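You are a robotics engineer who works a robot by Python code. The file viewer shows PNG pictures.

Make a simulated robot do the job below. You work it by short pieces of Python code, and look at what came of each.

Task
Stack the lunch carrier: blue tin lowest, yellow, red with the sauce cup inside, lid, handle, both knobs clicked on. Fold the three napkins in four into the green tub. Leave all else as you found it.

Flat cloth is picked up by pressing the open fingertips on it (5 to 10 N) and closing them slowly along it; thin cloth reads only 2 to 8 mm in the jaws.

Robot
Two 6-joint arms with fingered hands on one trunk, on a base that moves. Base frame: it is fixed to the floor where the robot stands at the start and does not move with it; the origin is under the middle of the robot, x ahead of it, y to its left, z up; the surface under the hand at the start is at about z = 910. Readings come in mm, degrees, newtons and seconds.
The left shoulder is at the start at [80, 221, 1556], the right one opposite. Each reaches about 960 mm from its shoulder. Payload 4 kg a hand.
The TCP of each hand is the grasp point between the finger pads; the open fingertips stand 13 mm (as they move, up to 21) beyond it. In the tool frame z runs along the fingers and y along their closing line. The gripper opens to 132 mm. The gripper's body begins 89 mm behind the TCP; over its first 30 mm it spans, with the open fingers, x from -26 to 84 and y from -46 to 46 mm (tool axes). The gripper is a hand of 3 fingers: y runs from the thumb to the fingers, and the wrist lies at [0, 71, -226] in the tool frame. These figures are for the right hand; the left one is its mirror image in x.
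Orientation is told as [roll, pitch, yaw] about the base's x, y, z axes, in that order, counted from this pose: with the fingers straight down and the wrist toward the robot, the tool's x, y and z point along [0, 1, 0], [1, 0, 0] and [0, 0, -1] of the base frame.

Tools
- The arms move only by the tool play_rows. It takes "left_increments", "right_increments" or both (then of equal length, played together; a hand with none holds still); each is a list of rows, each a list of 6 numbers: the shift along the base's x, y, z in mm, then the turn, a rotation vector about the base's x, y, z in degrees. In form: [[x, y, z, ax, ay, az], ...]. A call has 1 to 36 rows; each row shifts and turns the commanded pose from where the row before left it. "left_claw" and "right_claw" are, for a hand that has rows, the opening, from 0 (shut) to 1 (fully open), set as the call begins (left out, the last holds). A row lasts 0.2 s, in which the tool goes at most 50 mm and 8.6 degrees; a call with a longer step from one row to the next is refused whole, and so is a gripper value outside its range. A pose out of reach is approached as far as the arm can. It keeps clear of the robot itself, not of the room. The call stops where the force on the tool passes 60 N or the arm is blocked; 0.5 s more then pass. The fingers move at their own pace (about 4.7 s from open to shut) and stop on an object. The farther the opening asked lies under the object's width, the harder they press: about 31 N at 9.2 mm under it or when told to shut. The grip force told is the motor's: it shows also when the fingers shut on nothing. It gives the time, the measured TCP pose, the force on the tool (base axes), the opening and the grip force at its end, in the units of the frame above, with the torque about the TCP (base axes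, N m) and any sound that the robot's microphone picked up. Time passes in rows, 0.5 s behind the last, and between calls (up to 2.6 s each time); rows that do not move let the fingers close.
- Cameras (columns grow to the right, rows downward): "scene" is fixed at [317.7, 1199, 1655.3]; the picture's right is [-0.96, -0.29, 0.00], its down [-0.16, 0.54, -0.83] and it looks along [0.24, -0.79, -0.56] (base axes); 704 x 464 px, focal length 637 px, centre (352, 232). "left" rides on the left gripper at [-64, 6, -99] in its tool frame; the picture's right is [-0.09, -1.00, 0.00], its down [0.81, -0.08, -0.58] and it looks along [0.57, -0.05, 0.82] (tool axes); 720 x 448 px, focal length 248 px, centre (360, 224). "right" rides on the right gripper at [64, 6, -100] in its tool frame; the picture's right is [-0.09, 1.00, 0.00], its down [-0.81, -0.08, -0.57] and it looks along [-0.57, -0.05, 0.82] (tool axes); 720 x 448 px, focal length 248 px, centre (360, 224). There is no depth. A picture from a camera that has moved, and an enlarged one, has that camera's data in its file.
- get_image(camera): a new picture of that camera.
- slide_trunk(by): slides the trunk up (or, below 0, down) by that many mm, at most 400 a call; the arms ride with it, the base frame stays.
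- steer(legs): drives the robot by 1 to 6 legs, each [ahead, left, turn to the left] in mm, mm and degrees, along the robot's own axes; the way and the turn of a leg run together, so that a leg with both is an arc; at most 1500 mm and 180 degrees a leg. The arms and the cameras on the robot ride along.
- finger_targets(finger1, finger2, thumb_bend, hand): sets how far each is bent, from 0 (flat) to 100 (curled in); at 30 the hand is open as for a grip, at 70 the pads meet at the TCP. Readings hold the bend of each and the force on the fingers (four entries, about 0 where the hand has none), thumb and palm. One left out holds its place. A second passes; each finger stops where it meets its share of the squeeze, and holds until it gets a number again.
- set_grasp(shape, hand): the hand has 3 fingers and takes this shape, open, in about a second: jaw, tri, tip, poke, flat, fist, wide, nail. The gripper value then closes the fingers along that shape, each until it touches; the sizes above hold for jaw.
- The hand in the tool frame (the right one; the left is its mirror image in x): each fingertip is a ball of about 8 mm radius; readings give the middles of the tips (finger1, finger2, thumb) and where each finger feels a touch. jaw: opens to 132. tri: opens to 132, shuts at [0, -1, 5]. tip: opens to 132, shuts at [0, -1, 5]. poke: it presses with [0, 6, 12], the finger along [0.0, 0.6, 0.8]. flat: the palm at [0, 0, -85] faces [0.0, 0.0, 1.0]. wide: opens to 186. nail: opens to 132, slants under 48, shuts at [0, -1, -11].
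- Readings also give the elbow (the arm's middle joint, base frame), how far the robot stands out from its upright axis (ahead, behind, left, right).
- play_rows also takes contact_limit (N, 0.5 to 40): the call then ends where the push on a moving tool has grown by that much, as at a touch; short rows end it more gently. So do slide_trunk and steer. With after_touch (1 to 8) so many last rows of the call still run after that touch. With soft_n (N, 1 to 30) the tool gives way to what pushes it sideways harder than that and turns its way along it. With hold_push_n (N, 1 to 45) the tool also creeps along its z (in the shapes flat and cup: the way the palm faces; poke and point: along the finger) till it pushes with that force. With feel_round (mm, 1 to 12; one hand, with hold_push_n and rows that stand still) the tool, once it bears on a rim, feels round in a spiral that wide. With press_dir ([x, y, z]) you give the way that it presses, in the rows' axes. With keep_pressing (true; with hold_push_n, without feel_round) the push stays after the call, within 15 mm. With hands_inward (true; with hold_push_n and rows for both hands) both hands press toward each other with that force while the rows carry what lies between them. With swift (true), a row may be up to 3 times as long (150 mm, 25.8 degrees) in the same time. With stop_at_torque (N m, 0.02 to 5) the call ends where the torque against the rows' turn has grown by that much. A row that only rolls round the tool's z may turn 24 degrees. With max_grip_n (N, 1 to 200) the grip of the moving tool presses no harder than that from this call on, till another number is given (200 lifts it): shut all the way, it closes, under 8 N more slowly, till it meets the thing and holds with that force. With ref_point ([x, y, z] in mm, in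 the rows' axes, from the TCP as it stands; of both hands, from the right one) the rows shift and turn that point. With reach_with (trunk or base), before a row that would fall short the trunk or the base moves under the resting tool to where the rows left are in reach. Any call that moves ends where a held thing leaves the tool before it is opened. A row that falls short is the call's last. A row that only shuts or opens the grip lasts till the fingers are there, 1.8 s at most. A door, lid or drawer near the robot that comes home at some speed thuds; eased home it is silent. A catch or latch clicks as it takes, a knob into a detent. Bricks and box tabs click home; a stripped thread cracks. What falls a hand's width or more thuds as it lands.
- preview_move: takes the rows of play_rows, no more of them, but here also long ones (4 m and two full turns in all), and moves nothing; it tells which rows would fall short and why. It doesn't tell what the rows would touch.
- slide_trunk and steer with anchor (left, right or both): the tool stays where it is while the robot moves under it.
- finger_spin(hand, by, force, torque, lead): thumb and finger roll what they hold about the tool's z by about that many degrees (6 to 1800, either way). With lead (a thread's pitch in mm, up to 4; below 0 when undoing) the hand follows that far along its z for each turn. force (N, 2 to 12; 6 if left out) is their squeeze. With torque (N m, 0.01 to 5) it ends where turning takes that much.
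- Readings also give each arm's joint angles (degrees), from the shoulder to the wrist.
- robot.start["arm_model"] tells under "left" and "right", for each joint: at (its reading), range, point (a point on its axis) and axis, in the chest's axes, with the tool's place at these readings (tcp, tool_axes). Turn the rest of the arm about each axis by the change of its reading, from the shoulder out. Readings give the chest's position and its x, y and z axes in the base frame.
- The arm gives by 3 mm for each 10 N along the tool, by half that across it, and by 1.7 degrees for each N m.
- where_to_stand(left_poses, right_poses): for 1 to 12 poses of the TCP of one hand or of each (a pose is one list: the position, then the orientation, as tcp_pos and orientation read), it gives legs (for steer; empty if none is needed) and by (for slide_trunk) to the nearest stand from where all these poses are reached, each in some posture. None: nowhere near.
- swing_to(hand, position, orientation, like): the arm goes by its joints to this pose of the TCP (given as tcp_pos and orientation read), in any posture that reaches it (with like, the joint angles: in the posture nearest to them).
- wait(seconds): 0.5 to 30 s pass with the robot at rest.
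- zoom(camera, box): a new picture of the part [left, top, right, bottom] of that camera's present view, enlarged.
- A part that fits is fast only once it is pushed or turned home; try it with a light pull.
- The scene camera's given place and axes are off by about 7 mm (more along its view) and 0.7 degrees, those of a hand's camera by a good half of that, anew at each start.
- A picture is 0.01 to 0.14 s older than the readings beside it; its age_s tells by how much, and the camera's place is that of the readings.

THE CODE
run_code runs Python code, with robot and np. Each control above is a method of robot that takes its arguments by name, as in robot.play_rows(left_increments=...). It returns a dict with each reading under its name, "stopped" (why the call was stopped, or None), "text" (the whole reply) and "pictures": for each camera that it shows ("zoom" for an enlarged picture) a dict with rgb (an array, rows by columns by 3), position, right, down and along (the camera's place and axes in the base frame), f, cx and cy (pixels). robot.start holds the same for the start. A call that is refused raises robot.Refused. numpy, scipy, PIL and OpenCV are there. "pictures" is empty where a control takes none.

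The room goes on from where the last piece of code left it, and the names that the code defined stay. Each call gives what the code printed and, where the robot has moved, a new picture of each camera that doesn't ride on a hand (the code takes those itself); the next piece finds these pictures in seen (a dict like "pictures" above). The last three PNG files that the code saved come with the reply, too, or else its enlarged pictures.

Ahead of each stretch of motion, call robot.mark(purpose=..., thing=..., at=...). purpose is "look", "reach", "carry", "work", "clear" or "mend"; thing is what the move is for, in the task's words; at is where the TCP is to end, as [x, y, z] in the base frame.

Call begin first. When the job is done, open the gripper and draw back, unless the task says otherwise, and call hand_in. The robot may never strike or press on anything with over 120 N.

Request:
begin()

```text
The code runs in /workdir/runs/start0.
time_s: 0.0
left_tcp_pos: [605.9, 221.8, 987.4]
left_orientation: [-0.1, -28.6, 0.0]
left_wrist_force: [0.0, 0.0, 0.0]
left_ft_torque: [0.0, 0.0, 0.0]
left_grip_width: 132.0
left_finger_force: 0.0
left_shape: jaw
left_bend: [30.0, 30.0, 30.0]
left_finger forces: [0.0, 0.0, 0.0, 0.0, 0.0, 0.0]
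left_fingertips: [[-11.8, 73.9, 5.5], [12.9, 74.4, 4.8], [-0.1, -74.6, 4.2]]
left_joint angles: [0.0, 14.8, 0.0, 84.6, 0.0, -110.6, 0.0]
left_elbow: [213.0, 221.0, 1203.0]
right_tcp_pos: [565.1, 53.2, 986.2]
right_orientation: [-0.1, 0.1, 0.0]
right_wrist_force: [0.0, 0.0, 0.0]
right_ft_torque: [0.0, 0.0, 0.0]
right_grip_width: 132.0
right_finger_force: 0.0
right_shape: jaw
right_bend: [30.0, 30.0, 30.0]
right_finger forces: [0.0, 0.0, 0.0, 0.0, 0.0, 0.0]
right_fingertips: [[11.9, 73.9, 4.8], [-11.5, 73.7, 5.4], [0.0, -74.7, 4.2]]
right_joint angles: [-26.3, 43.6, 0.0, 36.5, 18.4, -115.7, 29.0]
right_elbow: [336.0, -94.0, 1310.0]
trunk travel left (down, up): [-808.0, 32.0]
robot x, y, heading: [1.4, -2.0, 0.0]
stands out: [700.0, 290.0, 290.0, 320.0]
chest position: [4.7, 1.2, 1555.7]
chest axes: [[1.0, 0.0, -0.003], [0.0, 1.0, -0.0008], [0.003, 0.0008, 1.0]]
at 0 s; pictures: scene
```

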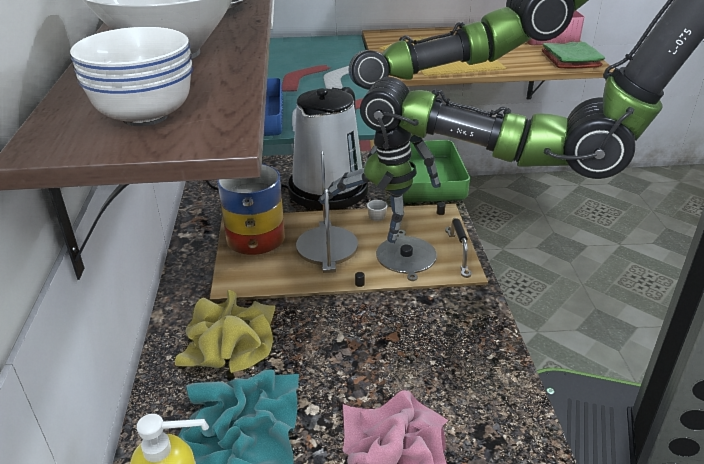

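```python
from PIL import Image
import json
def save(p,name): Image.fromarray(p['rgb']).save(name)
print(robot.start.keys())
print(robot.start['arm_model'])
for c in ['left','right']:
    r=robot.get_image(camera=c)
    p=r['pictures'][c]; save(p,c+'0.png')
    print({k:v for k,v in p.items() if k!='rgb'})
r=robot.zoom(camera='scene',box=[200,130,500,320]); save(r['pictures']['zoom'],'z0.png')
print({k:v for k,v in r['pictures']['zoom'].items() if k!='rgb'}, r['pictures']['zoom']['rgb'].shape)
```

```text
dict_keys(['stopped', 'text', 'time_s', 'left_tcp_pos', 'left_orientation', 'left_wrist_force', 'left_ft_torque', 'left_grip_width', 'left_finger_force', 'left_shape', 'left_bend', 'left_finger forces', 'left_fingertips', 'left_joint angles', 'left_elbow', 'right_tcp_pos', 'right_orientation', 'right_wrist_force', 'right_ft_torque', 'right_grip_width', 'right_finger_force', 'right_shape', 'right_bend', 'right_finger forces', 'right_fingertips', 'right_joint angles', 'right_elbow', 'trunk travel left (down, up)', 'robot x, y, heading', 'stands out', 'chest position', 'chest axes', 'pictures', 'arm_model'])
{'left': {'at': [0.02, 14.83, 0.0, 84.55, 0.0, -110.6, -0.01], 'range': [[-107.0, 107.0], [-66.0, 124.0], [0.0, 0.0], [2.0, 147.0], [-164.0, 164.0], [-115.0, 115.0], [-172.0, 172.0]], 'point': [[75.0, 219.5, 104.2], [75.3, 219.6, 0.5], [104.4, 219.7, -108.1], [209.0, 219.9, -351.8], [323.2, 220.0, -371.1], [552.5, 220.1, -332.5], [539.1, 220.1, -401.2]], 'axis': [[-0.003, -0.0008, 1.0], [0.0004, -1.0, -0.0008], [0.0, 0.0, 0.0], [0.0004, -1.0, -0.0008], [-0.9861, -0.0002, -0.1659], [0.0004, -1.0, -0.0007], [0.1917, -0.0006, 0.9815]], 'slides': [False, False, False, False, False, False, False], 'tcp': [599.9, 220.2, -564.2], 'tool_axes': [[-0.0002, 1.0, 0.0007], [0.875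, -0.0001, 0.4841], [0.4841, 0.0007, -0.875]]}, 'right': {'at': [-26.33, 43.58, 0.0, 36.47, 18.39, -115.7, 29.0], 'range': [[-107.0, 107.0], [-66.0, 124.0], [0.0, 0.0], [2.0, 147.0], [-164.0, 164.0], [-115.0, 115.0], [-172.0, 172.0]], 'point': [[75.0, -222.1, 103.8], [75.3, -222.0, 0.2], [145.0, -187.6, -81.1], [332.3, -95.0, -244.4], [423.2, -50.1, -300.4], [628.7, 51.6, -339.9], [583.9, 51.6, -393.7]], 'axis': [[0.003, 0.0008, -1.0], [0.4435, -0.8963, 0.0006], [0.0, 0.0, 0.0], [0.4435, -0.8963, 0.0006], [0.8833, 0.437, -0.1697], [0.373, -0.8744, -0.3103], [-0.6389, 0.0004, -0.7693]], 'slides': [False, False, False, False, False, False, False], 'tcp': [559.1, 51.7, -565.8], 'tool_axes': [[0.0, 1.0, 0.0005], [1.0, 0.0, 0.005], [0.005, 0.0005, -1.0]]}}
{'position': array([ 563.5,  157.1, 1076.6]), 'right': array([-0.8743, -0.0946, -0.4762]), 'down': array([-0.343 ,  0.8147,  0.4676]), 'along': array([ 0.3437,  0.5721, -0.7447]), 'f': 248.3, 'cx': 360.0, 'cy': 224.0, 'age_s': 0.034}
{'position': array([ 571.1,  117.9, 1086.3]), 'right': array([ 0.9958, -0.0915, -0.0013]), 'down': array([-0.0741, -0.8137,  0.5765]), 'along': array([-0.0538, -0.5739, -0.8171]), 'f': 248.3, 'cx': 360.0, 'cy': 224.0, 'age_s': 0.038}
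{'position': array([ 317.7, 1199. , 1655.3]), 'right': array([-0.9581, -0.2865,  0.    ]), 'down': array([-0.1615,  0.5402, -0.8259]), 'along': array([ 0.2366, -0.7913, -0.5638]), 'f': 1495.8, 'cx': 356.7, 'cy': 248.4, 'age_s': 0.099} (464, 704, 3)
at 0 s; pictures: left0.png, right0.png, z0.png
```

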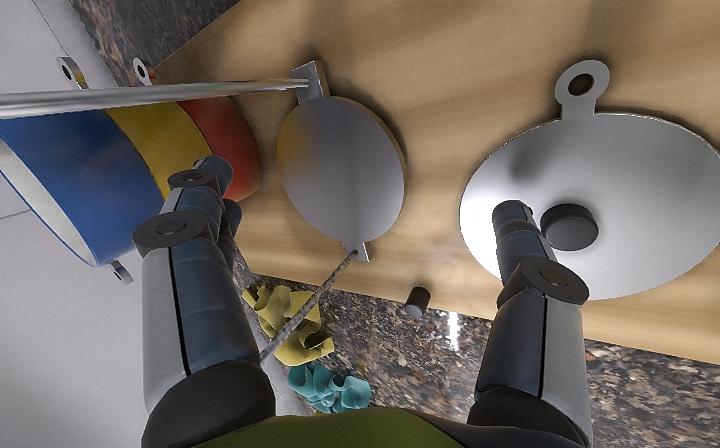

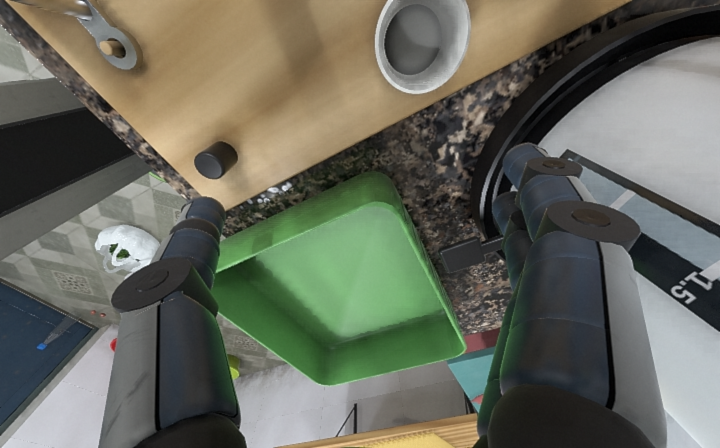

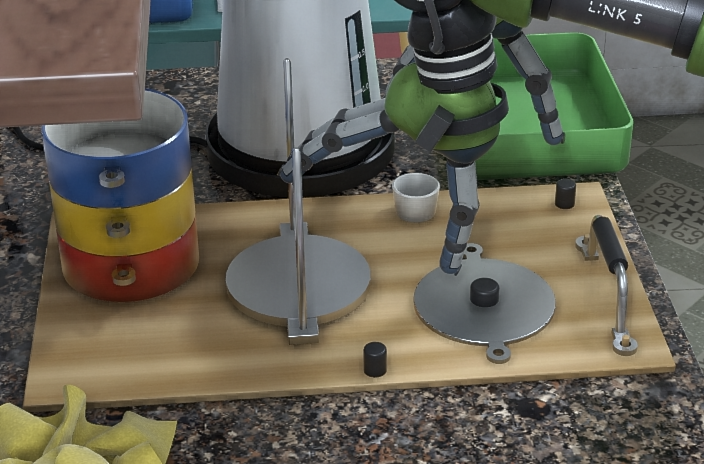

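```python
Z={}
def zoom(cam,box,name):
    r=robot.zoom(camera=cam,box=box); p=r['pictures']['zoom']; save(p,name+'.png'); Z[name]=p
    return p
zoom('scene',[200,150,320,270],'z1')
zoom('scene',[270,140,390,290],'z2')
zoom('scene',[365,190,495,290],'z3')
for n in ['z1','z2','z3']: print(n,Z[n]['rgb'].shape,Z[n]['f'],Z[n]['cx'],Z[n]['cy'])
```

```text
z1 (464, 704, 3) 2464.7 707.7 317.1
z2 (464, 704, 3) 1971.7 420.1 284.6
z3 (464, 704, 3) 2957.6 -9.9 194.9
at 0 s; pictures: z1.png, z2.png, z3.png
```

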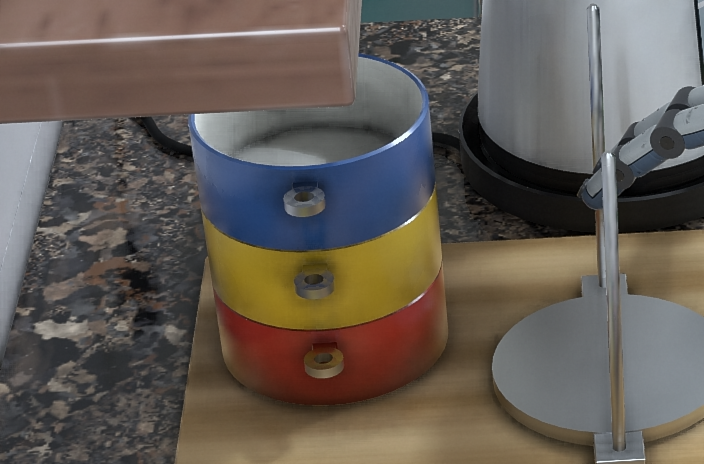

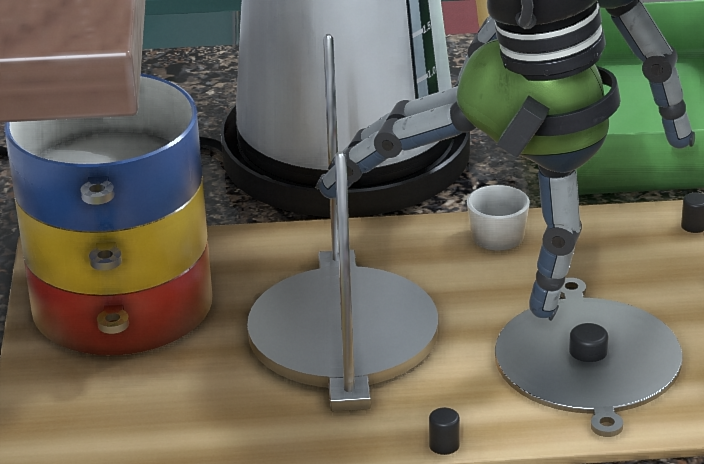

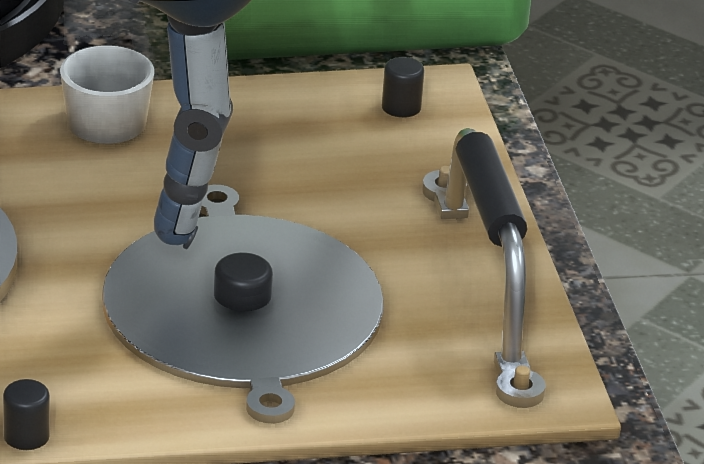

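```python
zoom('scene',[130,270,480,464],'z4')
zoom('left',[0,0,360,300],'z5')
zoom('left',[300,30,720,350],'z6')
```

```text
at 0 s; pictures: z4.png, z5.png, z6.png
```

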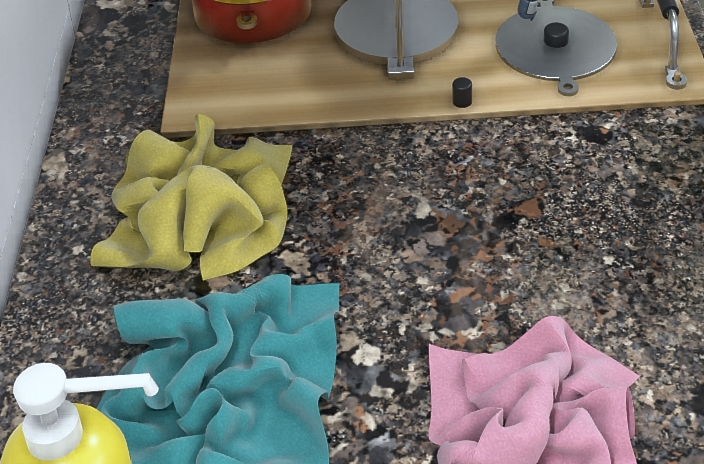

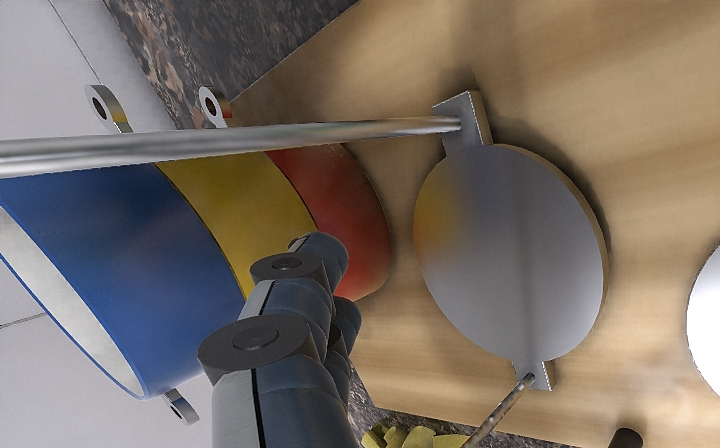

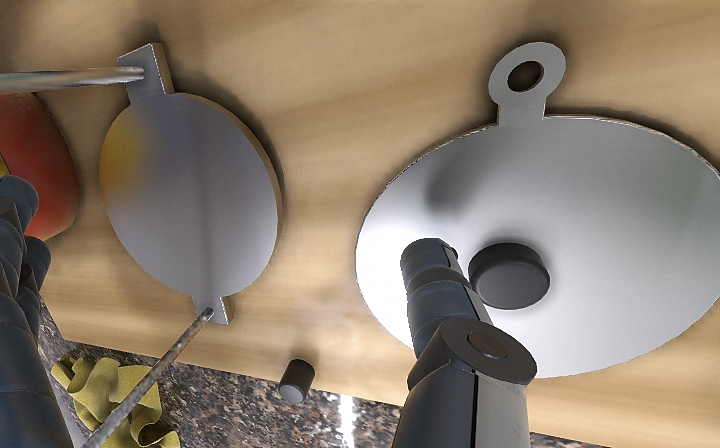

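```python
import cv2
from scipy.spatial.transform import Rotation as Rot
np.set_printoptions(precision=1,suppress=True,linewidth=160)
def ray(p,u,v):
    d=np.array(p['along'])+np.array(p['right'])*(u-p['cx'])/p['f']+np.array(p['down'])*(v-p['cy'])/p['f']
    return np.array(p['position'],float),d/np.linalg.norm(d)
def hit(p,u,v,z):
    o,d=ray(p,u,v); return o+d*(z-o[2])/d[2]
def proj(p,X):
    X=np.asarray(X,float)-p['position']
    w=X@np.array(p['along'])
    return np.stack([p['cx']+p['f']*(X@np.array(p['right']))/w,p['cy']+p['f']*(X@np.array(p['down']))/w],-1)
def tri(*obs):
    A=np.zeros((3,3));b=np.zeros(3);rs=[]
    for p,u,v in obs:
        o,d=ray(p,u,v);M=np.eye(3)-np.outer(d,d);A+=M;b+=M@o;rs.append((o,M))
    X=np.linalg.solve(A,b)
    return X,np.array([np.linalg.norm(M@(X-o)) for o,M in rs])
S0=robot.start['pictures']['scene']
L0=robot.get_image(camera='left')['pictures']['left']; R0=robot.get_image(camera='right')['pictures']['right']
print('rod base R',tri((Z['z2'],336,266),(L0,307,82)))
print('rod base L',tri((Z['z2'],349,388),(L0,354,253)))
print('lid eye R',tri((Z['z3'],217,196),(L0,582,84)))
print('lid knob top',tri((Z['z3'],243,267),(L0,570,233)))
print('knob L top',tri((Z['z3'],26,389),(L0,414,312)))
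print('knob R top',tri((Z['z3'],404,66),(R0,208,167)))
print('cup top',tri((Z['z3'],107,67),(R0,423,43)))
print('handle peg R top',tri((Z['z3'],443,170),(R0,107,46)))
for n,(u,v) in dict(rodtopR=(329,36),rodtopL=(341,155)).items():
    print(n,[hit(Z['z2'],u,v,z) for z in (1050,1080,1100)])
for n,(u,v) in dict(b1=(211,299),b2=(487,282),b3=(456,205),b4=(224,212),tubFL=(468,183),tubBL=(452,142),ctr=(575,464),ctr2=(463,204),wall=(117,464),wall2=(185,185),yel=(230,335),teal=(245,420),pink=(395,440)).items():
    print(n,hit(S0,u,v,910))
```

```text
rod base R (array([680.8, 177.3, 930.5]), array([0.6, 0.6]))
rod base L (array([632.2, 300.5, 930.9]), array([1., 1.]))
lid eye R (array([532.6, 158.1, 930.9]), array([6.2, 6.2]))
lid knob top (array([507.9, 218.9, 939.7]), array([6.2, 6.2]))
knob L top (array([567.6, 322.2, 941.9]), array([2.3, 2.3]))
knob R top (array([468.6,  64.5, 948. ]), array([7.8, 7.8]))
cup top (array([591.6, 117. , 964.1]), array([4.4, 4.4]))
handle peg R top (array([439.9, 127.3, 938.2]), array([7.6, 7.6]))
rodtopR [array([ 714.4,   84.7, 1050. ]), array([ 694.7,  140. , 1080. ]), array([ 681.6,  176.8, 1100. ])]
rodtopL [array([ 657.1,  230.4, 1050. ]), array([ 640.2,  278.4, 1080. ]), array([ 629. ,  310.4, 1100. ])]
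b1 [812.1 430.2 910. ]
b2 [342.6 239.1 910. ]
b3 [440.5 -14.4 910. ]
b4 [919.2 158.8 910. ]
tubFL [ 428.9 -119.3  910. ]
tubBL [ 499.5 -321.9  910. ]
ctr [182.  599.8 910. ]
ctr2 [426.3 -23.  910. ]
wall [775.6 777.3 910. ]
wall2 [1058.    78.5  910. ]
yel [738.7 505.1 910. ]
teal [640.6 660.  910. ]
pink [424.4 631.7 910. ]
at 0 s; pictures: none, as the robot has not moved
```

```python
TH=np.radians(21.4)
U=np.array([np.cos(TH),np.sin(TH),0]);V=np.array([-np.sin(TH),np.cos(TH),0]);Zz=np.array([0,0,1.])
def uvz(X): X=np.asarray(X,float); return np.stack([X@U,X@V,X[...,2]],-1)
def W(u,v,z): return U*u+V*v+Zz*z
def hitu(p,a,b,u):
    o,d=ray(p,a,b); return o+d*(u-o@U)/(d@U)
for n,(a,b) in dict(brk_top=(48,190),brk_bot=(80,279),shelf_back=(0,148),shelf_back2=(70,62)).items():
    print(n,uvz(hitu(S0,a,b,1008)))
for z in (1300,1330,1360,1400):
    print(z,[uvz(hit(S0,a,b,z)) for a,b in [(261,157),(272,0),(0,170)]])
zoom('scene',[0,0,352,232],'z7')
zoom('scene',[352,0,704,232],'z8')
zoom('right',[0,0,480,300],'z9')
```

```text
brk_top [1008.   388.4 1308.7]
brk_bot [1008.   377.5 1179. ]
shelf_back [1008.   456.  1392.6]
shelf_back2 [1008.   230.  1393.2]
1300 [array([ 785.3,  314.4, 1300. ]), array([ 786.8, -400.8, 1300. ]), array([1084.1,  321.7, 1300. ])]
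1330 [array([ 780.9,  372.3, 1330. ]), array([ 782.3, -282.5, 1330. ]), array([1054.5,  379.1, 1330. ])]
1360 [array([ 776.5,  430.2, 1360. ]), array([ 777.7, -164.2, 1360. ]), array([1024.9,  436.4, 1360. ])]
1400 [array([ 770.7,  507.4, 1400. ]), array([ 771.7,   -6.5, 1400. ]), array([ 985.4,  512.8, 1400. ])]
at 0 s; pictures: z7.png, z8.png, z9.png
```

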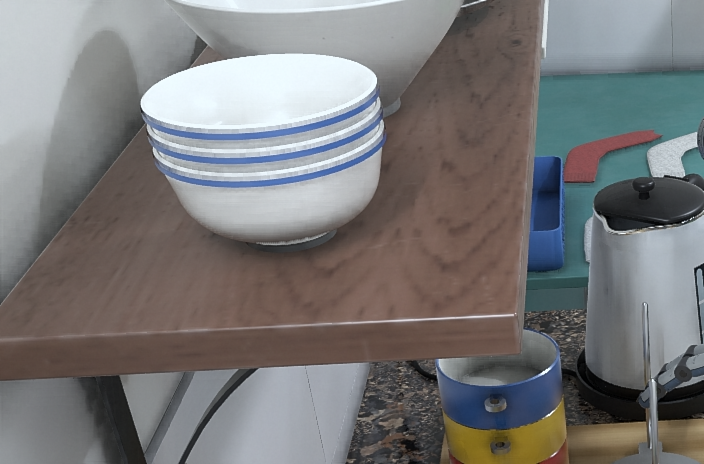

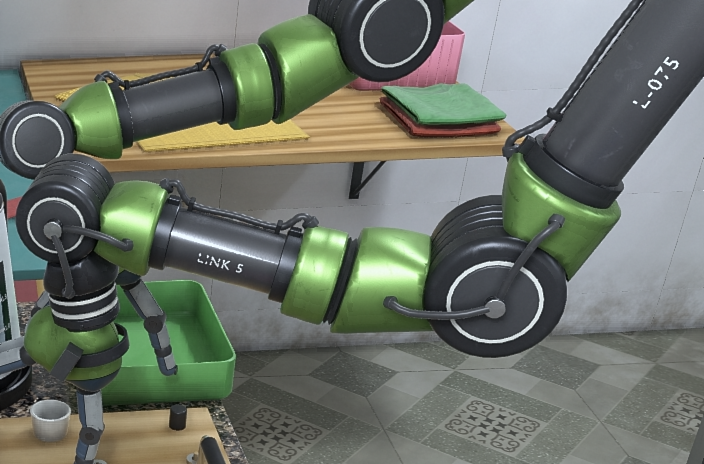

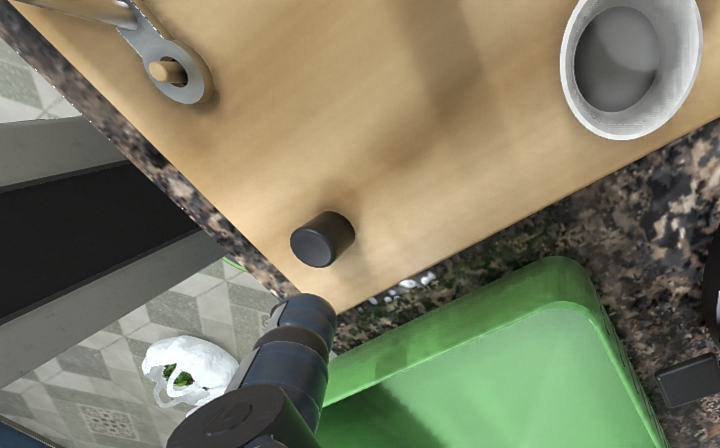

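```python
from scipy.optimize import least_squares
AM=robot.start['arm_model']
R0m=np.array([[0,1,0],[1,0,0],[0,0,-1.]]).T
def Rori(o): return Rot.from_euler('xyz',o,degrees=True).as_matrix()@R0m
def oriR(R): return Rot.from_matrix(R@R0m.T).as_euler('xyz',degrees=True)
def rv(ax,deg): ax=np.asarray(ax,float); return Rot.from_rotvec(ax/np.linalg.norm(ax)*np.radians(deg)).as_matrix()
def rod(ax,th):
    K=np.array([[0,-ax[2],ax[1]],[ax[2],0,-ax[0]],[-ax[1],ax[0],0]])
    return np.eye(3)+np.sin(th)*K+(1-np.cos(th))*K@K
def fk(h,q,chest=None):
    m=AM[h];R=np.eye(3);t=np.zeros(3);pts=[];axs=[]
    for i in range(7):
        p=np.array(m['point'][i]);a=np.array(m['axis'][i])
        pts.append(R@p+t);axs.append(R@a)
        if i==2: continue
        a=a/np.linalg.norm(a)
        Ri=rod(a,np.radians(q[i]-m['at'][i]))
        t=t+R@(p-Ri@p);R=R@Ri
    P=R@np.array(m['tcp'])+t;T=R@np.array(m['tool_axes']).T
    pts=np.array(pts);axs=np.array(axs)
    if chest is not None:
        c,A=chest;P=A@P+c;T=A@T;pts=pts@A.T+c;axs=axs@A.T
    return P,T,pts,axs
IDX=[0,1,3,4,5,6]
def ik(h,P,R,chest,q0):
    lo=np.array([AM[h]['range'][i][0] for i in IDX]);hi=np.array([AM[h]['range'][i][1] for i in IDX])
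    q=np.array(q0,float)
    for it in range(60):
        p,T,pts,axs=fk(h,q,chest)
        e=np.r_[P-p,Rot.from_matrix(R@T.T).as_rotvec()*200]
        if np.linalg.norm(e)<0.05: break
        J=np.array([np.r_[np.cross(axs[i],p-pts[i]),axs[i]*200] for i in IDX]).T
        dq=np.degrees(np.linalg.solve(J.T@J+np.eye(6)*100,J.T@e))
        dq*=min(1,20/np.abs(dq).max())
        q[IDX]=np.clip(q[IDX]+dq,lo,hi)
    marg=np.minimum(q[IDX]-lo,hi-q[IDX])
    return q,np.linalg.norm(e),marg
def chest_at(u,v,z,head=21.4):
    A=rv(Zz,head);return (W(u,v,z)+A@np.array([3.3,3.2,0]),A)
def chest_of(r): return (np.array(r['chest position']),np.array(r['chest axes']).T)
s=robot.start
for h in ['left','right']:
    P,T,pts,axs=fk(h,s[h+'_joint angles'],chest_of(s));print(P,oriR(T),s[h+'_tcp_pos'],pts[5],proj(S0,pts[5]),proj(S0,pts[3]),proj(S0,P))
    print(T.T@(pts[5]-P),T.T@(pts[6]-P),T.T@axs[6]*100)
# tins
for n,(a,b,c,d) in dict(blueL=(304,197,121,271),).items():
    print(n,tri((Z['z1'],a,b),(L0,c,d)),uvz(tri((Z['z1'],a,b),(L0,c,d))[0]))
for z in (1050,1060,1070):
  print(z,[uvz(hit(Z['z1'],a,b,z)) for a,b in [(190,122),(430,100),(300,167)]])
print([uvz(hit(Z['z1'],a,b,922)) for a,b in [(222,352),(448,335),(330,404)]])
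for n,(a,b) in dict(b=(304,197),y=(314,279),r=(323,358)).items():
    print(n,[uvz(hitu(Z['z1'],a,b,u)) for u in (838,840,842)])
```

```text
[602.8 220.8 989.6] [ -0.  -28.8   0. ] [605.9, 221.8, 987.4] [ 556.   220.9 1221.4] [382.8 108.4] [593.9 144.5] [355.7 219.1]
[   0.1   70.7 -225.7] [   0.    25.7 -172.1] [  0.   64.3 -76.6]
[562.6  52.4 988.5] [ 0.  -0.2 -0. ] [565.1, 53.2, 986.2] [ 632.7   52.3 1214.3] [365.9  73.5] [535.9  14.6] [396.6 180.6]
[   0.    70.7 -225.6] [  -0.    25.7 -172. ] [  0.  -64.3  76.6]
blueL (array([ 779.2,  310.2, 1044.5]), array([6.5, 6.5])) [ 838.6    4.5 1044.5]
1050 [array([ 899.9,  -74.3, 1050. ]), array([ 782.3,  -86.7, 1050. ]), array([ 843.6,  -26.3, 1050. ])]
1060 [array([ 897.1,  -56.5, 1060. ]), array([ 781.4,  -68.7, 1060. ]), array([ 841.8,   -9.3, 1060. ])]
1070 [array([ 894.4,  -38.8, 1070. ]), array([ 780.6,  -50.8, 1070. ]), array([ 839.9,    7.6, 1070. ])]
[array([897.2, -59. , 922. ]), array([780.8, -64.8, 922. ]), array([839.6,  -8.7, 922. ])]
b [array([ 838. ,   22.5, 1062.7]), array([ 840. ,    3.8, 1051.4]), array([ 842. ,  -14.9, 1040.1])]
y [array([ 838. ,   17.6, 1014.4]), array([ 840. ,   -1.2, 1002.1]), array([842. , -20. , 989.9])]
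r [array([838. ,  15.4, 967.2]), array([840. ,  -3.4, 954.1]), array([842. , -22.2, 940.9])]
at 0 s; pictures: none, as the robot has not moved
```

```python
def Rpsi(psi,pitch=0,tilt=0):
    # psi: heading of tool y from the counter normal; pitch about tool x (neg = wrist back), tilt about tool y
    return rv(Zz,21.4+psi)@rv([0,1,0],pitch)@rv([1,0,0],tilt)@R0m
def best_ik(h,P,R,ch,seeds=None):
    out=[]
    for q0 in seeds or [[0,30,0,60,a,b,c] for a in(-60,0,60) for b in (-80,) for c in (-130,0,130)]:
        q,e,m=ik(h,P,R,ch,q0)
        if e<1: out.append((m.min(),q))
    return max(out,key=lambda t:t[0]) if out else None
print('kettle',uvz(hit(Z['z2'],345,150,925)),uvz(hit(Z['z2'],223,140,925)))
for h,base in [('left',(0,0,0)),('right',(0,0,0)),('left',(40,-20,21.4)),('right',(40,-20,21.4))]:
  for zc in (1556,1450):
    ch=chest_at(base[0],base[1],zc,base[2])
    for psi in (135,-135):
        res=[best_ik(h,W(*p),Rpsi(psi),ch) for p in [(839,-62,1045),(839,-62,950),(698,-17,1120),(698,-17,960)]]
        print(h,base,zc,psi,[None if r is None else (round(r[0]),r[1].round().astype(int).tolist()) for r in res])
```

```text
kettle [ 684.8 -243.9  925. ] [ 773.6 -265.9  925. ]
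left (0, 0, 0) 1556 135 [(10, [5, 61, 0, 12, 28, -40, 135]), None, (18, [5, 24, 0, 91, 18, -80, 154]), (27, [5, 21, 0, 69, 22, -56, 145])]
left (0, 0, 0) 1556 -135 [None, None, (19, [-5, 30, 0, 82, -38, -96, -118]), (40, [-5, 28, 0, 58, -39, -75, -102])]
left (0, 0, 0) 1450 135 [(23, [5, 52, 0, 48, 20, -65, 149]), (22, [5, 56, 0, 24, 25, -46, 140]), (13, [5, 32, 0, 99, 18, -94, 159]), (21, [5, 22, 0, 85, 19, -72, 151])]
left (0, 0, 0) 1450 -135 [(13, [-3, 68, 0, 15, -39, -72, -101]), None, (8, [-5, 36, 0, 90, -40, -107, -127]), (25, [-5, 28, 0, 76, -38, -90, -113])]
right (0, 0, 0) 1556 135 [None, None, None, None]
right (0, 0, 0) 1556 -135 [None, None, (30, [-36, 56, 0, 34, 23, -57, 142]), None]
right (0, 0, 0) 1450 135 [None, None, (26, [-43, 68, 0, 28, -37, -80, -112]), None]
right (0, 0, 0) 1450 -135 [None, None, (23, [-36, 58, 0, 49, 20, -72, 149]), None]
left (40, -20, 21.4) 1556 135 [None, None, (18, [-18, 31, 0, 81, 18, -76, 154]), (28, [-18, 29, 0, 56, 22, -51, 144])]
left (40, -20, 21.4) 1556 -135 [None, None, (23, [-27, 37, 0, 70, -38, -92, -115]), (38, [-27, 39, 0, 40, -41, -70, -96])]
left (40, -20, 21.4) 1450 135 [None, None, (14, [-18, 37, 0, 89, 17, -89, 158]), (21, [-18, 29, 0, 75, 19, -68, 151])]
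left (40, -20, 21.4) 1450 -135 [None, None, (12, [-27, 43, 0, 79, -39, -103, -123]), (29, [-27, 36, 0, 63, -38, -86, -110])]
right (40, -20, 21.4) 1556 135 [None, None, (23, [-27, 37, 0, 70, -38, -92, -114]), (37, [-27, 39, 0, 39, -41, -70, -96])]
right (40, -20, 21.4) 1556 -135 [None, None, (18, [-18, 31, 0, 81, 18, -76, 154]), (28, [-18, 29, 0, 56, 22, -51, 144])]
right (40, -20, 21.4) 1450 135 [None, None, (12, [-27, 43, 0, 78, -39, -103, -123]), (29, [-27, 36, 0, 63, -38, -86, -109])]
right (40, -20, 21.4) 1450 -135 [(32, [-11, 58, 0, 36, 24, -62, 140]), None, (14, [-18, 37, 0, 89, 17, -89, 158]), (20, [-18, 29, 0, 75, 18, -68, 152])]
at 0 s; pictures: none, as the robot has not moved
```

```python
from scipy.interpolate import PchipInterpolator
ST=dict(robot.start)
LOG=[]
def upd(r):
    for k,v in r.items():
        if k not in('pictures',): ST[k]=v
    return r
def pose(h): return np.array(ST[h+'_tcp_pos'],float),Rori(ST[h+'_orientation'])
def show(hs=('left','right')):
    if ST.get('stopped'): print('STOPPED',ST['stopped'])
    for l in ST['text'].split('\n'):
        if any(w in l.lower() for w in('sound','click','thud','heard','short','crack')): print('  >>',l)
    for h in hs:
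        P,R=pose(h)
        o=Rot.from_matrix(rv(Zz,-21.4)@R@R0m.T).as_euler('xyz',degrees=True)
        print(h,'uvz',uvz(P),'tilt,pitch,psi',o,'F',uvz(np.array(ST[h+'_wrist_force'])),'T',np.round(uvz(np.array(ST[h+'_ft_torque']))*100),'w',ST[h+'_grip_width'],'gf',ST[h+'_finger_force'],'q',np.round(ST[h+'_joint angles']).astype(int).tolist())
def sample(P0,R0,wps,n=None,step=40,astep=7.5,ease=True):
    Ps=[P0]+[np.asarray(w[0],float) for w in wps];Rs=[R0]+[w[1] for w in wps]
    dl=[max(np.linalg.norm(Ps[i+1]-Ps[i])/step,np.degrees(Rot.from_matrix(Rs[i+1]@Rs[i].T).magnitude())/astep,0.3) for i in range(len(wps))]
    t=np.r_[0,np.cumsum(dl)]
    qs=[Rot.from_matrix(R).as_quat() for R in Rs]
    for i in range(1,len(qs)):
        if qs[i]@qs[i-1]<0: qs[i]=-qs[i]
    fP=PchipInterpolator(t,np.array(Ps));fq=PchipInterpolator(t,np.array(qs))
    # re-time by true path length
    tt=np.linspace(0,t[-1],400);PP=fP(tt);RR=Rot.from_quat(fq(tt))
    d=np.maximum(np.linalg.norm(np.diff(PP,axis=0),axis=1)/step,np.degrees((RR[1:]*RR[:-1].inv()).magnitude())/astep)+1e-9
    s=np.r_[0,np.cumsum(d)]
    if n is None: n=max(1,int(np.ceil(s[-1]+(1.0 if ease and s[-1]>1 else 0))))
    w=np.ones(n)
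    if ease and n>=3: w[0]=w[-1]=0.55
    ti=np.interp(np.cumsum(w)/w.sum()*s[-1],s,tt)
    return [(fP(x),Rot.from_quat(fq(x)).as_matrix()) for x in ti]
def torows(P0,R0,path):
    rows=[]
    for P,R in path:
        rows.append(np.r_[P-P0,Rot.from_matrix(R@R0.T).as_rotvec(degrees=True)].round(3).tolist());P0,R0=P,R
    return rows
def plan(left=None,right=None,step=40,astep=7.5,ease=True,n=None):
    d={h:w for h,w in (('left',left),('right',right)) if w}
    if n is None: n=max(len(sample(*pose(h),w,None,step,astep,ease)) for h,w in d.items())
    return {h:sample(*pose(h),w,n,step,astep,ease) for h,w in d.items()}
def rowsargs(pl,hold=0): return {h+'_increments':torows(*pose(h),p)+[[0]*6]*hold for h,p in pl.items()}
def play(pl,hold=0,quiet=False,**kw):
    r=upd(robot.play_rows(**rowsargs(pl,hold),**kw))
    if not quiet: show(list(pl))
    return r
def go(left=None,right=None,step=40,astep=7.5,ease=True,n=None,hold=0,quiet=False,**kw):
    return play(plan(left,right,step,astep,ease,n),hold,quiet,**kw)
def prev(pl): print(robot.preview_move(**rowsargs(pl))['text'])
def mark(purpose,thing,at): robot.mark(purpose=purpose,thing=thing,at=[float(x) for x in at])
def hand_spheres(h,width=132):
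    sx=1 if h=='right' else -1
    w=width/2+8;S=[]
    for x in(-12,12):
        S+=[([x,w,5],9),([x,w+3,-20],12),([x,max(w,50)*0.9+5,-45],14),([x,max(w,50)*0.5+18,-68],14),([x,34,-90],14)]
    S+=[([0,-w,5],9),([0,-w-3,-20],12),([0,-max(w,50)*0.9-5,-45],14),([0,-max(w,50)*0.5-18,-68],14),([0,-32,-90],14)]
    S+=[([0,0,-120],42),([sx*64,6,-108],26),([0,20,-165],36),([0,45,-195],36),([0,71,-226],52)]
    return S
OBS={}
def dist_obs(X):
    u,v,z=uvz(X);d={}
    for n,o in OBS.items():
        if o[0]=='cyl':
            _,cu,cv_,r,z0,z1=o;a=np.hypot(u-cu,v-cv_)-r;b=max(z-z1,z0-z)
            d[n]=np.hypot(max(a,0),max(b,0))+min(max(a,b),0)
        else:
            _,lo,hi=o;q=np.maximum(np.array(lo)-[u,v,z],np.array([u,v,z])-hi)
            d[n]=np.linalg.norm(np.maximum(q,0))+min(q.max(),0)
    return d
OBS.update(shelf=('box',(770,-500,1362),(1010,510,1400)),wall=('box',(1005,-2000,0),(1100,2000,2500)),kettle=('cyl',685,-244,82,910,1170),
  rodR=('cyl',698,-83,3,920,1102),rodL=('cyl',698,49,3,920,1102),stack=('cyl',839,-62,58,920,1068),handle=('box',(445,-60,920),(470,100,990)),
  counter=('box',(388,-600,0),(1010,1200,910)),tub=('box',(400,-420,910),(570,-190,975)))
def check(pl,width=132,chest=None,lim=45):
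    for h,path in pl.items():
        q=ST[h+'_joint angles'];ch=chest or chest_of(ST);best={};mm=1e9;emax=0
        for i,(P,R) in enumerate(path):
            q,e,m=ik(h,P,R,ch,q);mm=min(mm,m.min());emax=max(emax,e)
            pts=fk(h,q,ch)[2]
            S=[(P+R@np.array(c,float),r) for c,r in hand_spheres(h,width)]+[(pts[5]+(pts[3]-pts[5])*t,40 if t<0.9 else 62) for t in(.15,.3,.5,.7,1)]
            for j,(c,r) in enumerate(S):
                for n,d in dist_obs(c).items():
                    if d-r<best.get(n,(1e9,))[0]: best[n]=(round(d-r),i,j)
        print(h,len(path),'rows; joint margin',round(mm),'err',round(emax,1),'q',q.round().astype(int).tolist(),{n:b for n,b in best.items() if b[0]<lim})
def Rlean(psi,head,ang):
    # tool z leans by ang toward heading head (deg from U)
    d=U*np.cos(np.radians(head))+V*np.sin(np.radians(head))
    return rv(np.cross(d,Zz),ang)@Rpsi(psi)
PL,RL=pose('left');PR,RR_=pose('right')
print('wall from L0',uvz(hit(L0,50,0,910)),uvz(hit(L0,105,62,910)))
pl1=plan(left=[(W(625,-10,1075),Rlean(-15,-15,28)),(W(610,10,1135),Rlean(30,0,22)),(W(620,10,1150),Rlean(85,0,15)),(W(650,-10,1150),Rlean(135,0,12))],
        right=[(W(525,-160,1030),Rlean(-15,0,8)),(W(500,-175,1070),Rlean(30,10,15)),(W(500,-180,1085),Rlean(80,25,20)),(W(515,-175,1085),Rlean(125,35,25))])
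check(pl1);prev(pl1)
```

```text
wall from L0 [1050.3 -256.9  910. ] [1002.3 -180.1  910. ]
left 24 rows; joint margin 0 err 99.2 q [3, 13, 0, 112, 14, -77, 154] {'rodR': (22, 0, 0), 'rodL': (40, 5, 5)}
right 24 rows; joint margin 0 err 115.4 q [-30, 6, 0, 107, -27, -76, -109] {'kettle': (0, 0, 1), 'tub': (34, 0, 0)}
left hand would fall short: row 2, 3, 4, 5, 6, 7 (row 2: joint 5 at its end (1 is at the shoulder); short by 31.0 mm and 2.0 degrees; another posture of the arm reaches the last pose; with reach_with the robot looks for a place from which the rows are in reach)
right hand would fall short: row 1, 2, 3, 4, 5, 6, 7, 8, 9, 10, 11, 12, 13, 14, 15, 17 (row 1: joint 5 at its end (1 is at the shoulder); short by 18.0 mm and 3.0 degrees; another posture of the arm reaches the last pose; with reach_with the robot looks for a place from which the rows are in reach)
left fingertips at the last pose, as now bent (base frame): [[547.0, 268.0, 1137.0], [537.0, 247.0, 1134.0], [676.0, 197.0, 1158.0]]
right fingertips at the last pose, as now bent (base frame): [[475.0, 58.0, 1077.0], [487.0, 76.0, 1087.0], [605.0, -16.0, 1082.0]]
at 0 s; pictures: scene
```

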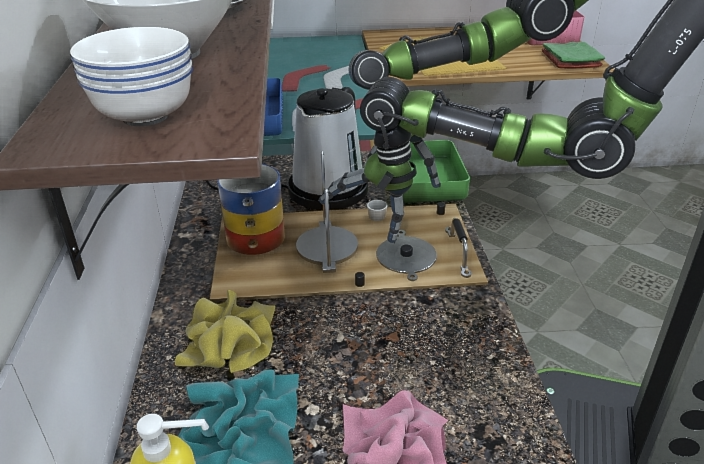

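```python
def jwps(h,wps,k=6):
    ch=chest_of(ST);P0,R0_=pose(h)
    q=np.array(ST[h+'_joint angles'],float)
    q,e,m=ik(h,P0,R0_,ch,q);Q=[q]
    Pp,Rp=P0,R0_
    for w in wps:
        if len(w)==7: q=np.array(w,float)
        else:
            # seed by stepping toward the pose
            for P,R in sample(Pp,Rp,[w],6,ease=False): q,e,m=ik(h,P,R,ch,q)
            if e>1: print('  wp unreachable',h,uvz(w[0]),round(e,1),q.round())
        Pp,Rp=fk(h,q,ch)[:2];Q.append(q)
    Q=np.array(Q);t=np.r_[0,np.cumsum(np.abs(np.diff(Q,axis=0)).max(1)+1)]
    f=PchipInterpolator(t,Q)
    out=[fk(h,f(x),ch)[:2] for x in np.linspace(0,t[-1],k*len(wps)+1)[1:]]
    if len(wps[-1])==2: out[-1]=wps[-1]
    return out
_sample=sample
pl1=plan(left=jwps('left',[(W(630,-10,1075),Rlean(-15,-15,39)),(W(650,10,1150),Rlean(60,-5,26)),(W(665,-10,1150),Rlean(135,0,12))]),
        right=jwps('right',[(W(522,-160,1045),Rlean(-10,0,24)),(W(505,-175,1075),Rlean(55,20,28)),(W(515,-175,1085),Rlean(125,35,25))]))
check(pl1);prev(pl1)
print(uvz(np.array([p for p,_ in pl1['left']]))[::3]);print(uvz(np.array([p for p,_ in pl1['right']]))[::3])
```

```text
wp unreachable right [ 522. -160. 1045.] 33.8 [ -29.   20.    0.   87.   10. -115.   20.]
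left 24 rows; joint margin 0 err 0.0 q [3, 14, 0, 109, 14, -77, 153] {'rodR': (20, 0, 0), 'rodL': (43, 4, 5)}
right 24 rows; joint margin 0 err 0.0 q [-30, 6, 0, 107, -27, -76, -109] {'kettle': (-12, 1, 1), 'tub': (40, 7, 10)}
every row is in reach
left fingertips at the last pose, as now bent (base frame): [[560.0, 274.0, 1137.0], [551.0, 252.0, 1133.0], [690.0, 202.0, 1158.0]]
right fingertips at the last pose, as now bent (base frame): [[475.0, 58.0, 1077.0], [488.0, 76.0, 1087.0], [605.0, -16.0, 1083.0]]
[[ 641.2  -16.4 1008.7]
 [ 638.2   -4.7 1089.9]
 [ 653.9   -1.5 1119.3]
 [ 659.1    2.  1142.2]
 [ 650.7    9.5 1150.5]
 [ 639.9   16.1 1145.1]
 [ 640.9   10.9 1144.5]
 [ 653.6   -2.  1146.8]]
[[ 552.9 -154.2  988.6]
 [ 554.2 -153.6 1034.3]
 [ 544.  -166.  1066.1]
 [ 537.2 -175.4 1076.2]
 [ 515.4 -177.7 1076.9]
 [ 490.1 -167.3 1072.7]
 [ 492.3 -164.2 1074.4]
 [ 506.3 -169.4 1080.4]]
at 0 s; pictures: scene
```

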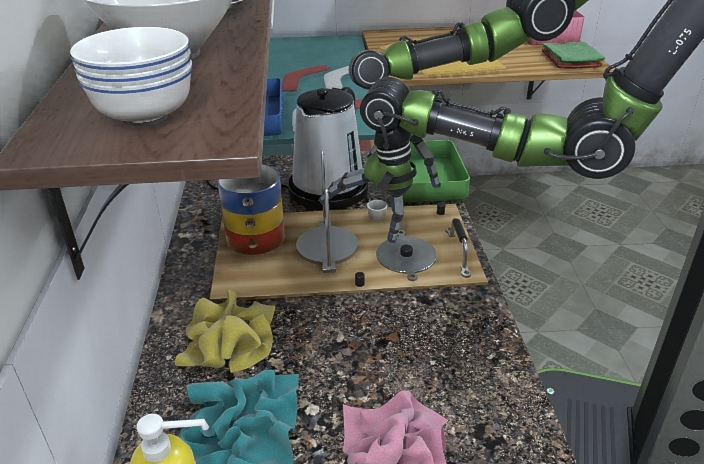

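```python
pl1=plan(left=jwps('left',[(W(630,-10,1075),Rlean(-15,-15,39)),(W(650,10,1150),Rlean(60,-5,26)),(W(665,-10,1150),Rlean(135,0,12))]),
        right=jwps('right',[(W(505,-150,1040),Rlean(-12,-10,38)),(W(500,-165,1075),Rlean(55,20,30)),(W(515,-175,1085),Rlean(125,35,25))]))
check(pl1)
print(uvz(np.array([p for p,_ in pl1['right']]))[:8])
for h in pl1:
    print(best_ik(h,*pl1[h][-1],chest_at(0,0,1450,0)))
```

```text
left 25 rows; joint margin 0 err 0.0 q [3, 14, 0, 109, 14, -77, 153] {'rodR': (20, 0, 0), 'rodL': (43, 4, 5)}
right 25 rows; joint margin 2 err 0.0 q [-30, 6, 0, 107, -27, -76, -109] {'kettle': (-4, 0, 1), 'handle': (42, 3, 12), 'counter': (33, 2, 10), 'tub': (30, 7, 10)}
[[ 547.1 -150.9  979.5]
 [ 546.1 -143.1  976.1]
 [ 537.5 -137.1  979.5]
 [ 524.2 -134.5  993.7]
 [ 509.  -137.9 1016.6]
 [ 506.5 -152.7 1043.2]
 [ 515.2 -162.9 1055.7]
 [ 519.6 -166.8 1062.6]]
(np.float64(14.990358112557146), array([  2.9,  23.9,   0. , 115.7,  13.9, -92.1, 157. ]))
(np.float64(23.897803194241604), array([ -30. ,   13.3,    0. ,  117.4,  -25.5,  -91.1, -117.1]))
at 0 s; pictures: none, as the robot has not moved
```

```python
pl1=plan(left=jwps('left',[(W(630,-10,1075),Rlean(-15,-15,39)),(W(650,10,1150),Rlean(60,-5,26)),(W(665,-10,1150),Rlean(135,0,12))]),
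        right=jwps('right',[(W(528,-148,992),Rlean(-19,-15,15)),(W(503,-150,1040),Rlean(-10,-10,38)),(W(500,-165,1075),Rlean(55,20,30)),(W(515,-175,1085),Rlean(125,35,25))]))
check(pl1)
t=robot.preview_move(**rowsargs(pl1))['text'];print(t)
PICS={}
def snap(c,name=None):
    p=robot.get_image(camera=c)['pictures'][c]
    if c!='scene': p['tool']=pose(c)
    p['cam']=c
    if name: PICS[name]=p; save(p,name+'.png')
    return p
def zoom(cam,box,name):
    r=robot.zoom(camera=cam,box=[int(round(b)) for b in box]); p=r['pictures']['zoom']; save(p,name+'.png'); Z[name]=p;p['cam']=cam
    if cam!='scene': p['tool']=pose(cam)
    return p
for n,c in (('L0','left'),('R0','right'),('S0','scene')): snap(c,n)
for n in Z:
    Z[n]['cam']={'z5':'left','z6':'left','z9':'right'}.get(n,'scene')
    if Z[n]['cam']!='scene': Z[n]['tool']=pose(Z[n]['cam'])
if 'every row' in t:
    mark('reach','blue tin',pl1['left'][-1][0])
    play(pl1)
    upd(robot.slide_trunk(by=-105,anchor='both'));show()
    snap('left','L1');snap('right','R1')
```

```text
wp unreachable right [ 528. -148.  992.] 5.6 [ -30.   27.    0.   68.   13. -115.   31.]
left 25 rows; joint margin 0 err 0.0 q [3, 14, 0, 109, 14, -77, 153] {'rodR': (20, 0, 0), 'rodL': (43, 4, 5)}
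right 25 rows; joint margin 0 err 0.0 q [-30, 6, 0, 107, -27, -76, -109] {'kettle': (-5, 0, 1), 'tub': (29, 7, 10)}
every row is in reach
left fingertips at the last pose, as now bent (base frame): [[560.0, 274.0, 1137.0], [551.0, 252.0, 1134.0], [690.0, 203.0, 1158.0]]
right fingertips at the last pose, as now bent (base frame): [[475.0, 57.0, 1077.0], [487.0, 76.0, 1087.0], [605.0, -16.0, 1082.0]]
left uvz [ 663.2   -9.7 1150.6] tilt,pitch,psi [ -8.5   8.4 134.5] F [ 1.7 -2.5 -5.8] T [29. -9. 22.] w 132.0 gf 0.1 q [3, 14, 0, 110, 14, -77, 153]
right uvz [ 513.  -175.1 1086. ] tilt,pitch,psi [-25.   -0.1 125.2] F [3.  5.2 2.9] T [-66.  68.  -8.] w 132.0 gf 0.0 q [-30, 6, 0, 108, -26, -76, -110]
left uvz [ 663.3  -10.1 1151.8] tilt,pitch,psi [ -8.5   8.5 134.5] F [ 2.3 -2.6 -6.3] T [28. -2. 21.] w 132.0 gf 0.0 q [3, 24, 0, 117, 14, -93, 157]
right uvz [ 513.2 -175.4 1086.8] tilt,pitch,psi [-25.   -0.1 125.2] F [3.5 5.3 3.3] T [-70.  79.  -8.] w 132.0 gf 0.0 q [-30, 13, 0, 119, -26, -92, -117]
at 9 s; pictures: scene, S0.png, L1.png, R1.png
```

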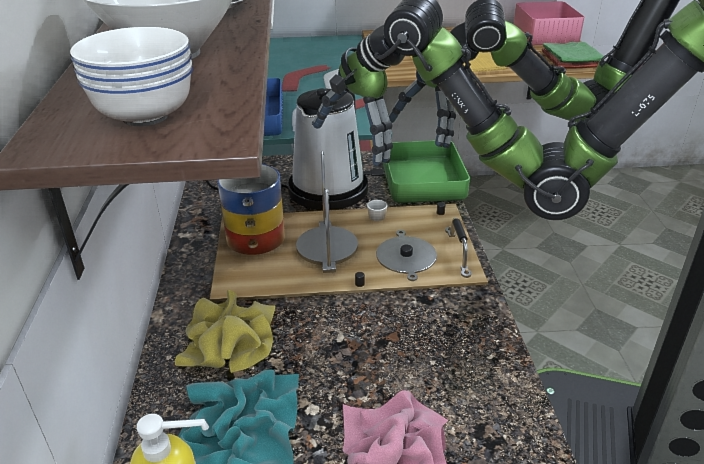

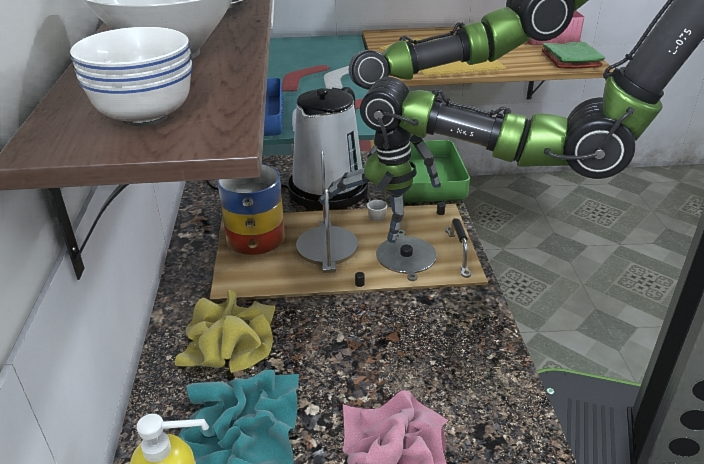

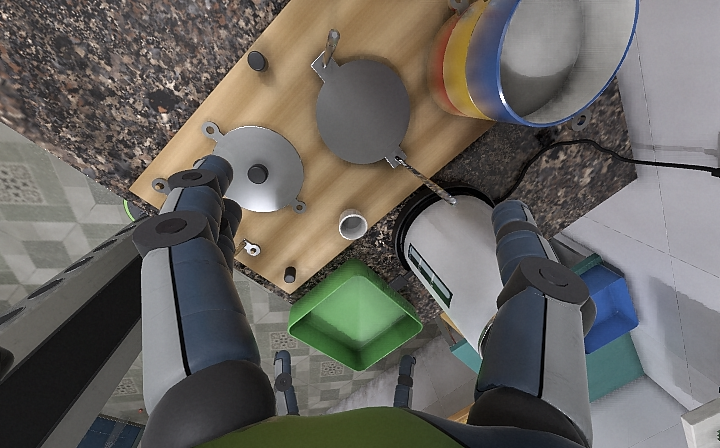

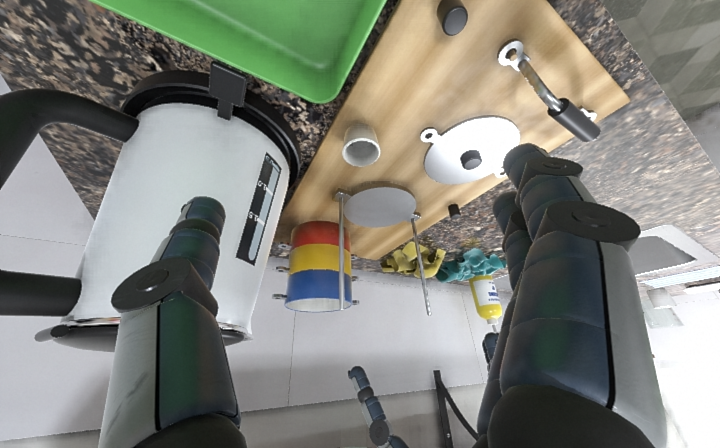

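```python
import time
def mosaic(cam,name,k=3,box=None):
    b=robot.get_image(camera=cam)['pictures'][cam];H,Wd=b['rgb'].shape[:2]
    x0,y0,x1,y1=box or (0,0,Wd,H)
    out=np.zeros((int((y1-y0)*k),int((x1-x0)*k),3),np.uint8)
    P={kk:v for kk,v in b.items() if kk!='rgb'};P['f']=b['f']*k;P['cx']=(b['cx']-x0)*k;P['cy']=(b['cy']-y0)*k
    tw,th=Wd/k,H/k
    xs=np.linspace(x0,max(x0,x1-tw),int(np.ceil((x1-x0)/tw-1e-6)));ys=np.linspace(y0,max(y0,y1-th),int(np.ceil((y1-y0)/th-1e-6)))
    for y in ys:
        for x in xs:
            z=robot.zoom(camera=cam,box=[int(np.floor(x)),int(np.floor(y)),min(Wd,int(np.ceil(x+tw))),min(H,int(np.ceil(y+th)))])['pictures']['zoom']
            s=P['f']/z['f']
            # pixel centres at +0.5
            M=np.array([[s,0,P['cx']-0.5-s*(z['cx']-0.5)],[0,s,P['cy']-0.5-s*(z['cy']-0.5)]])
            w=cv2.warpAffine(z['rgb'],M,out.shape[1::-1],flags=cv2.INTER_LINEAR,borderMode=cv2.BORDER_REPLICATE)
            m=cv2.warpAffine(np.ones(z['rgb'].shape[:2],np.uint8),M,out.shape[1::-1],flags=cv2.INTER_NEAREST)>0
            out[m]=w[m]
    P['rgb']=out;P['cam']=cam
    if cam!='scene':P['tool']=pose(cam)
    PICS[name]=P
    return P
t0=time.time()
mosaic('left','ML1');mosaic('right','MR1');mosaic('scene','MS1')
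print(time.time()-t0)
for n in('ML1','MR1','MS1'): save(PICS[n],n+'.png');print(PICS[n]['rgb'].shape)
```

```text
24.81901717185974
(1344, 2160, 3)
(1344, 2160, 3)
(1392, 2112, 3)
at 9 s; pictures: none, as the robot has not moved
```

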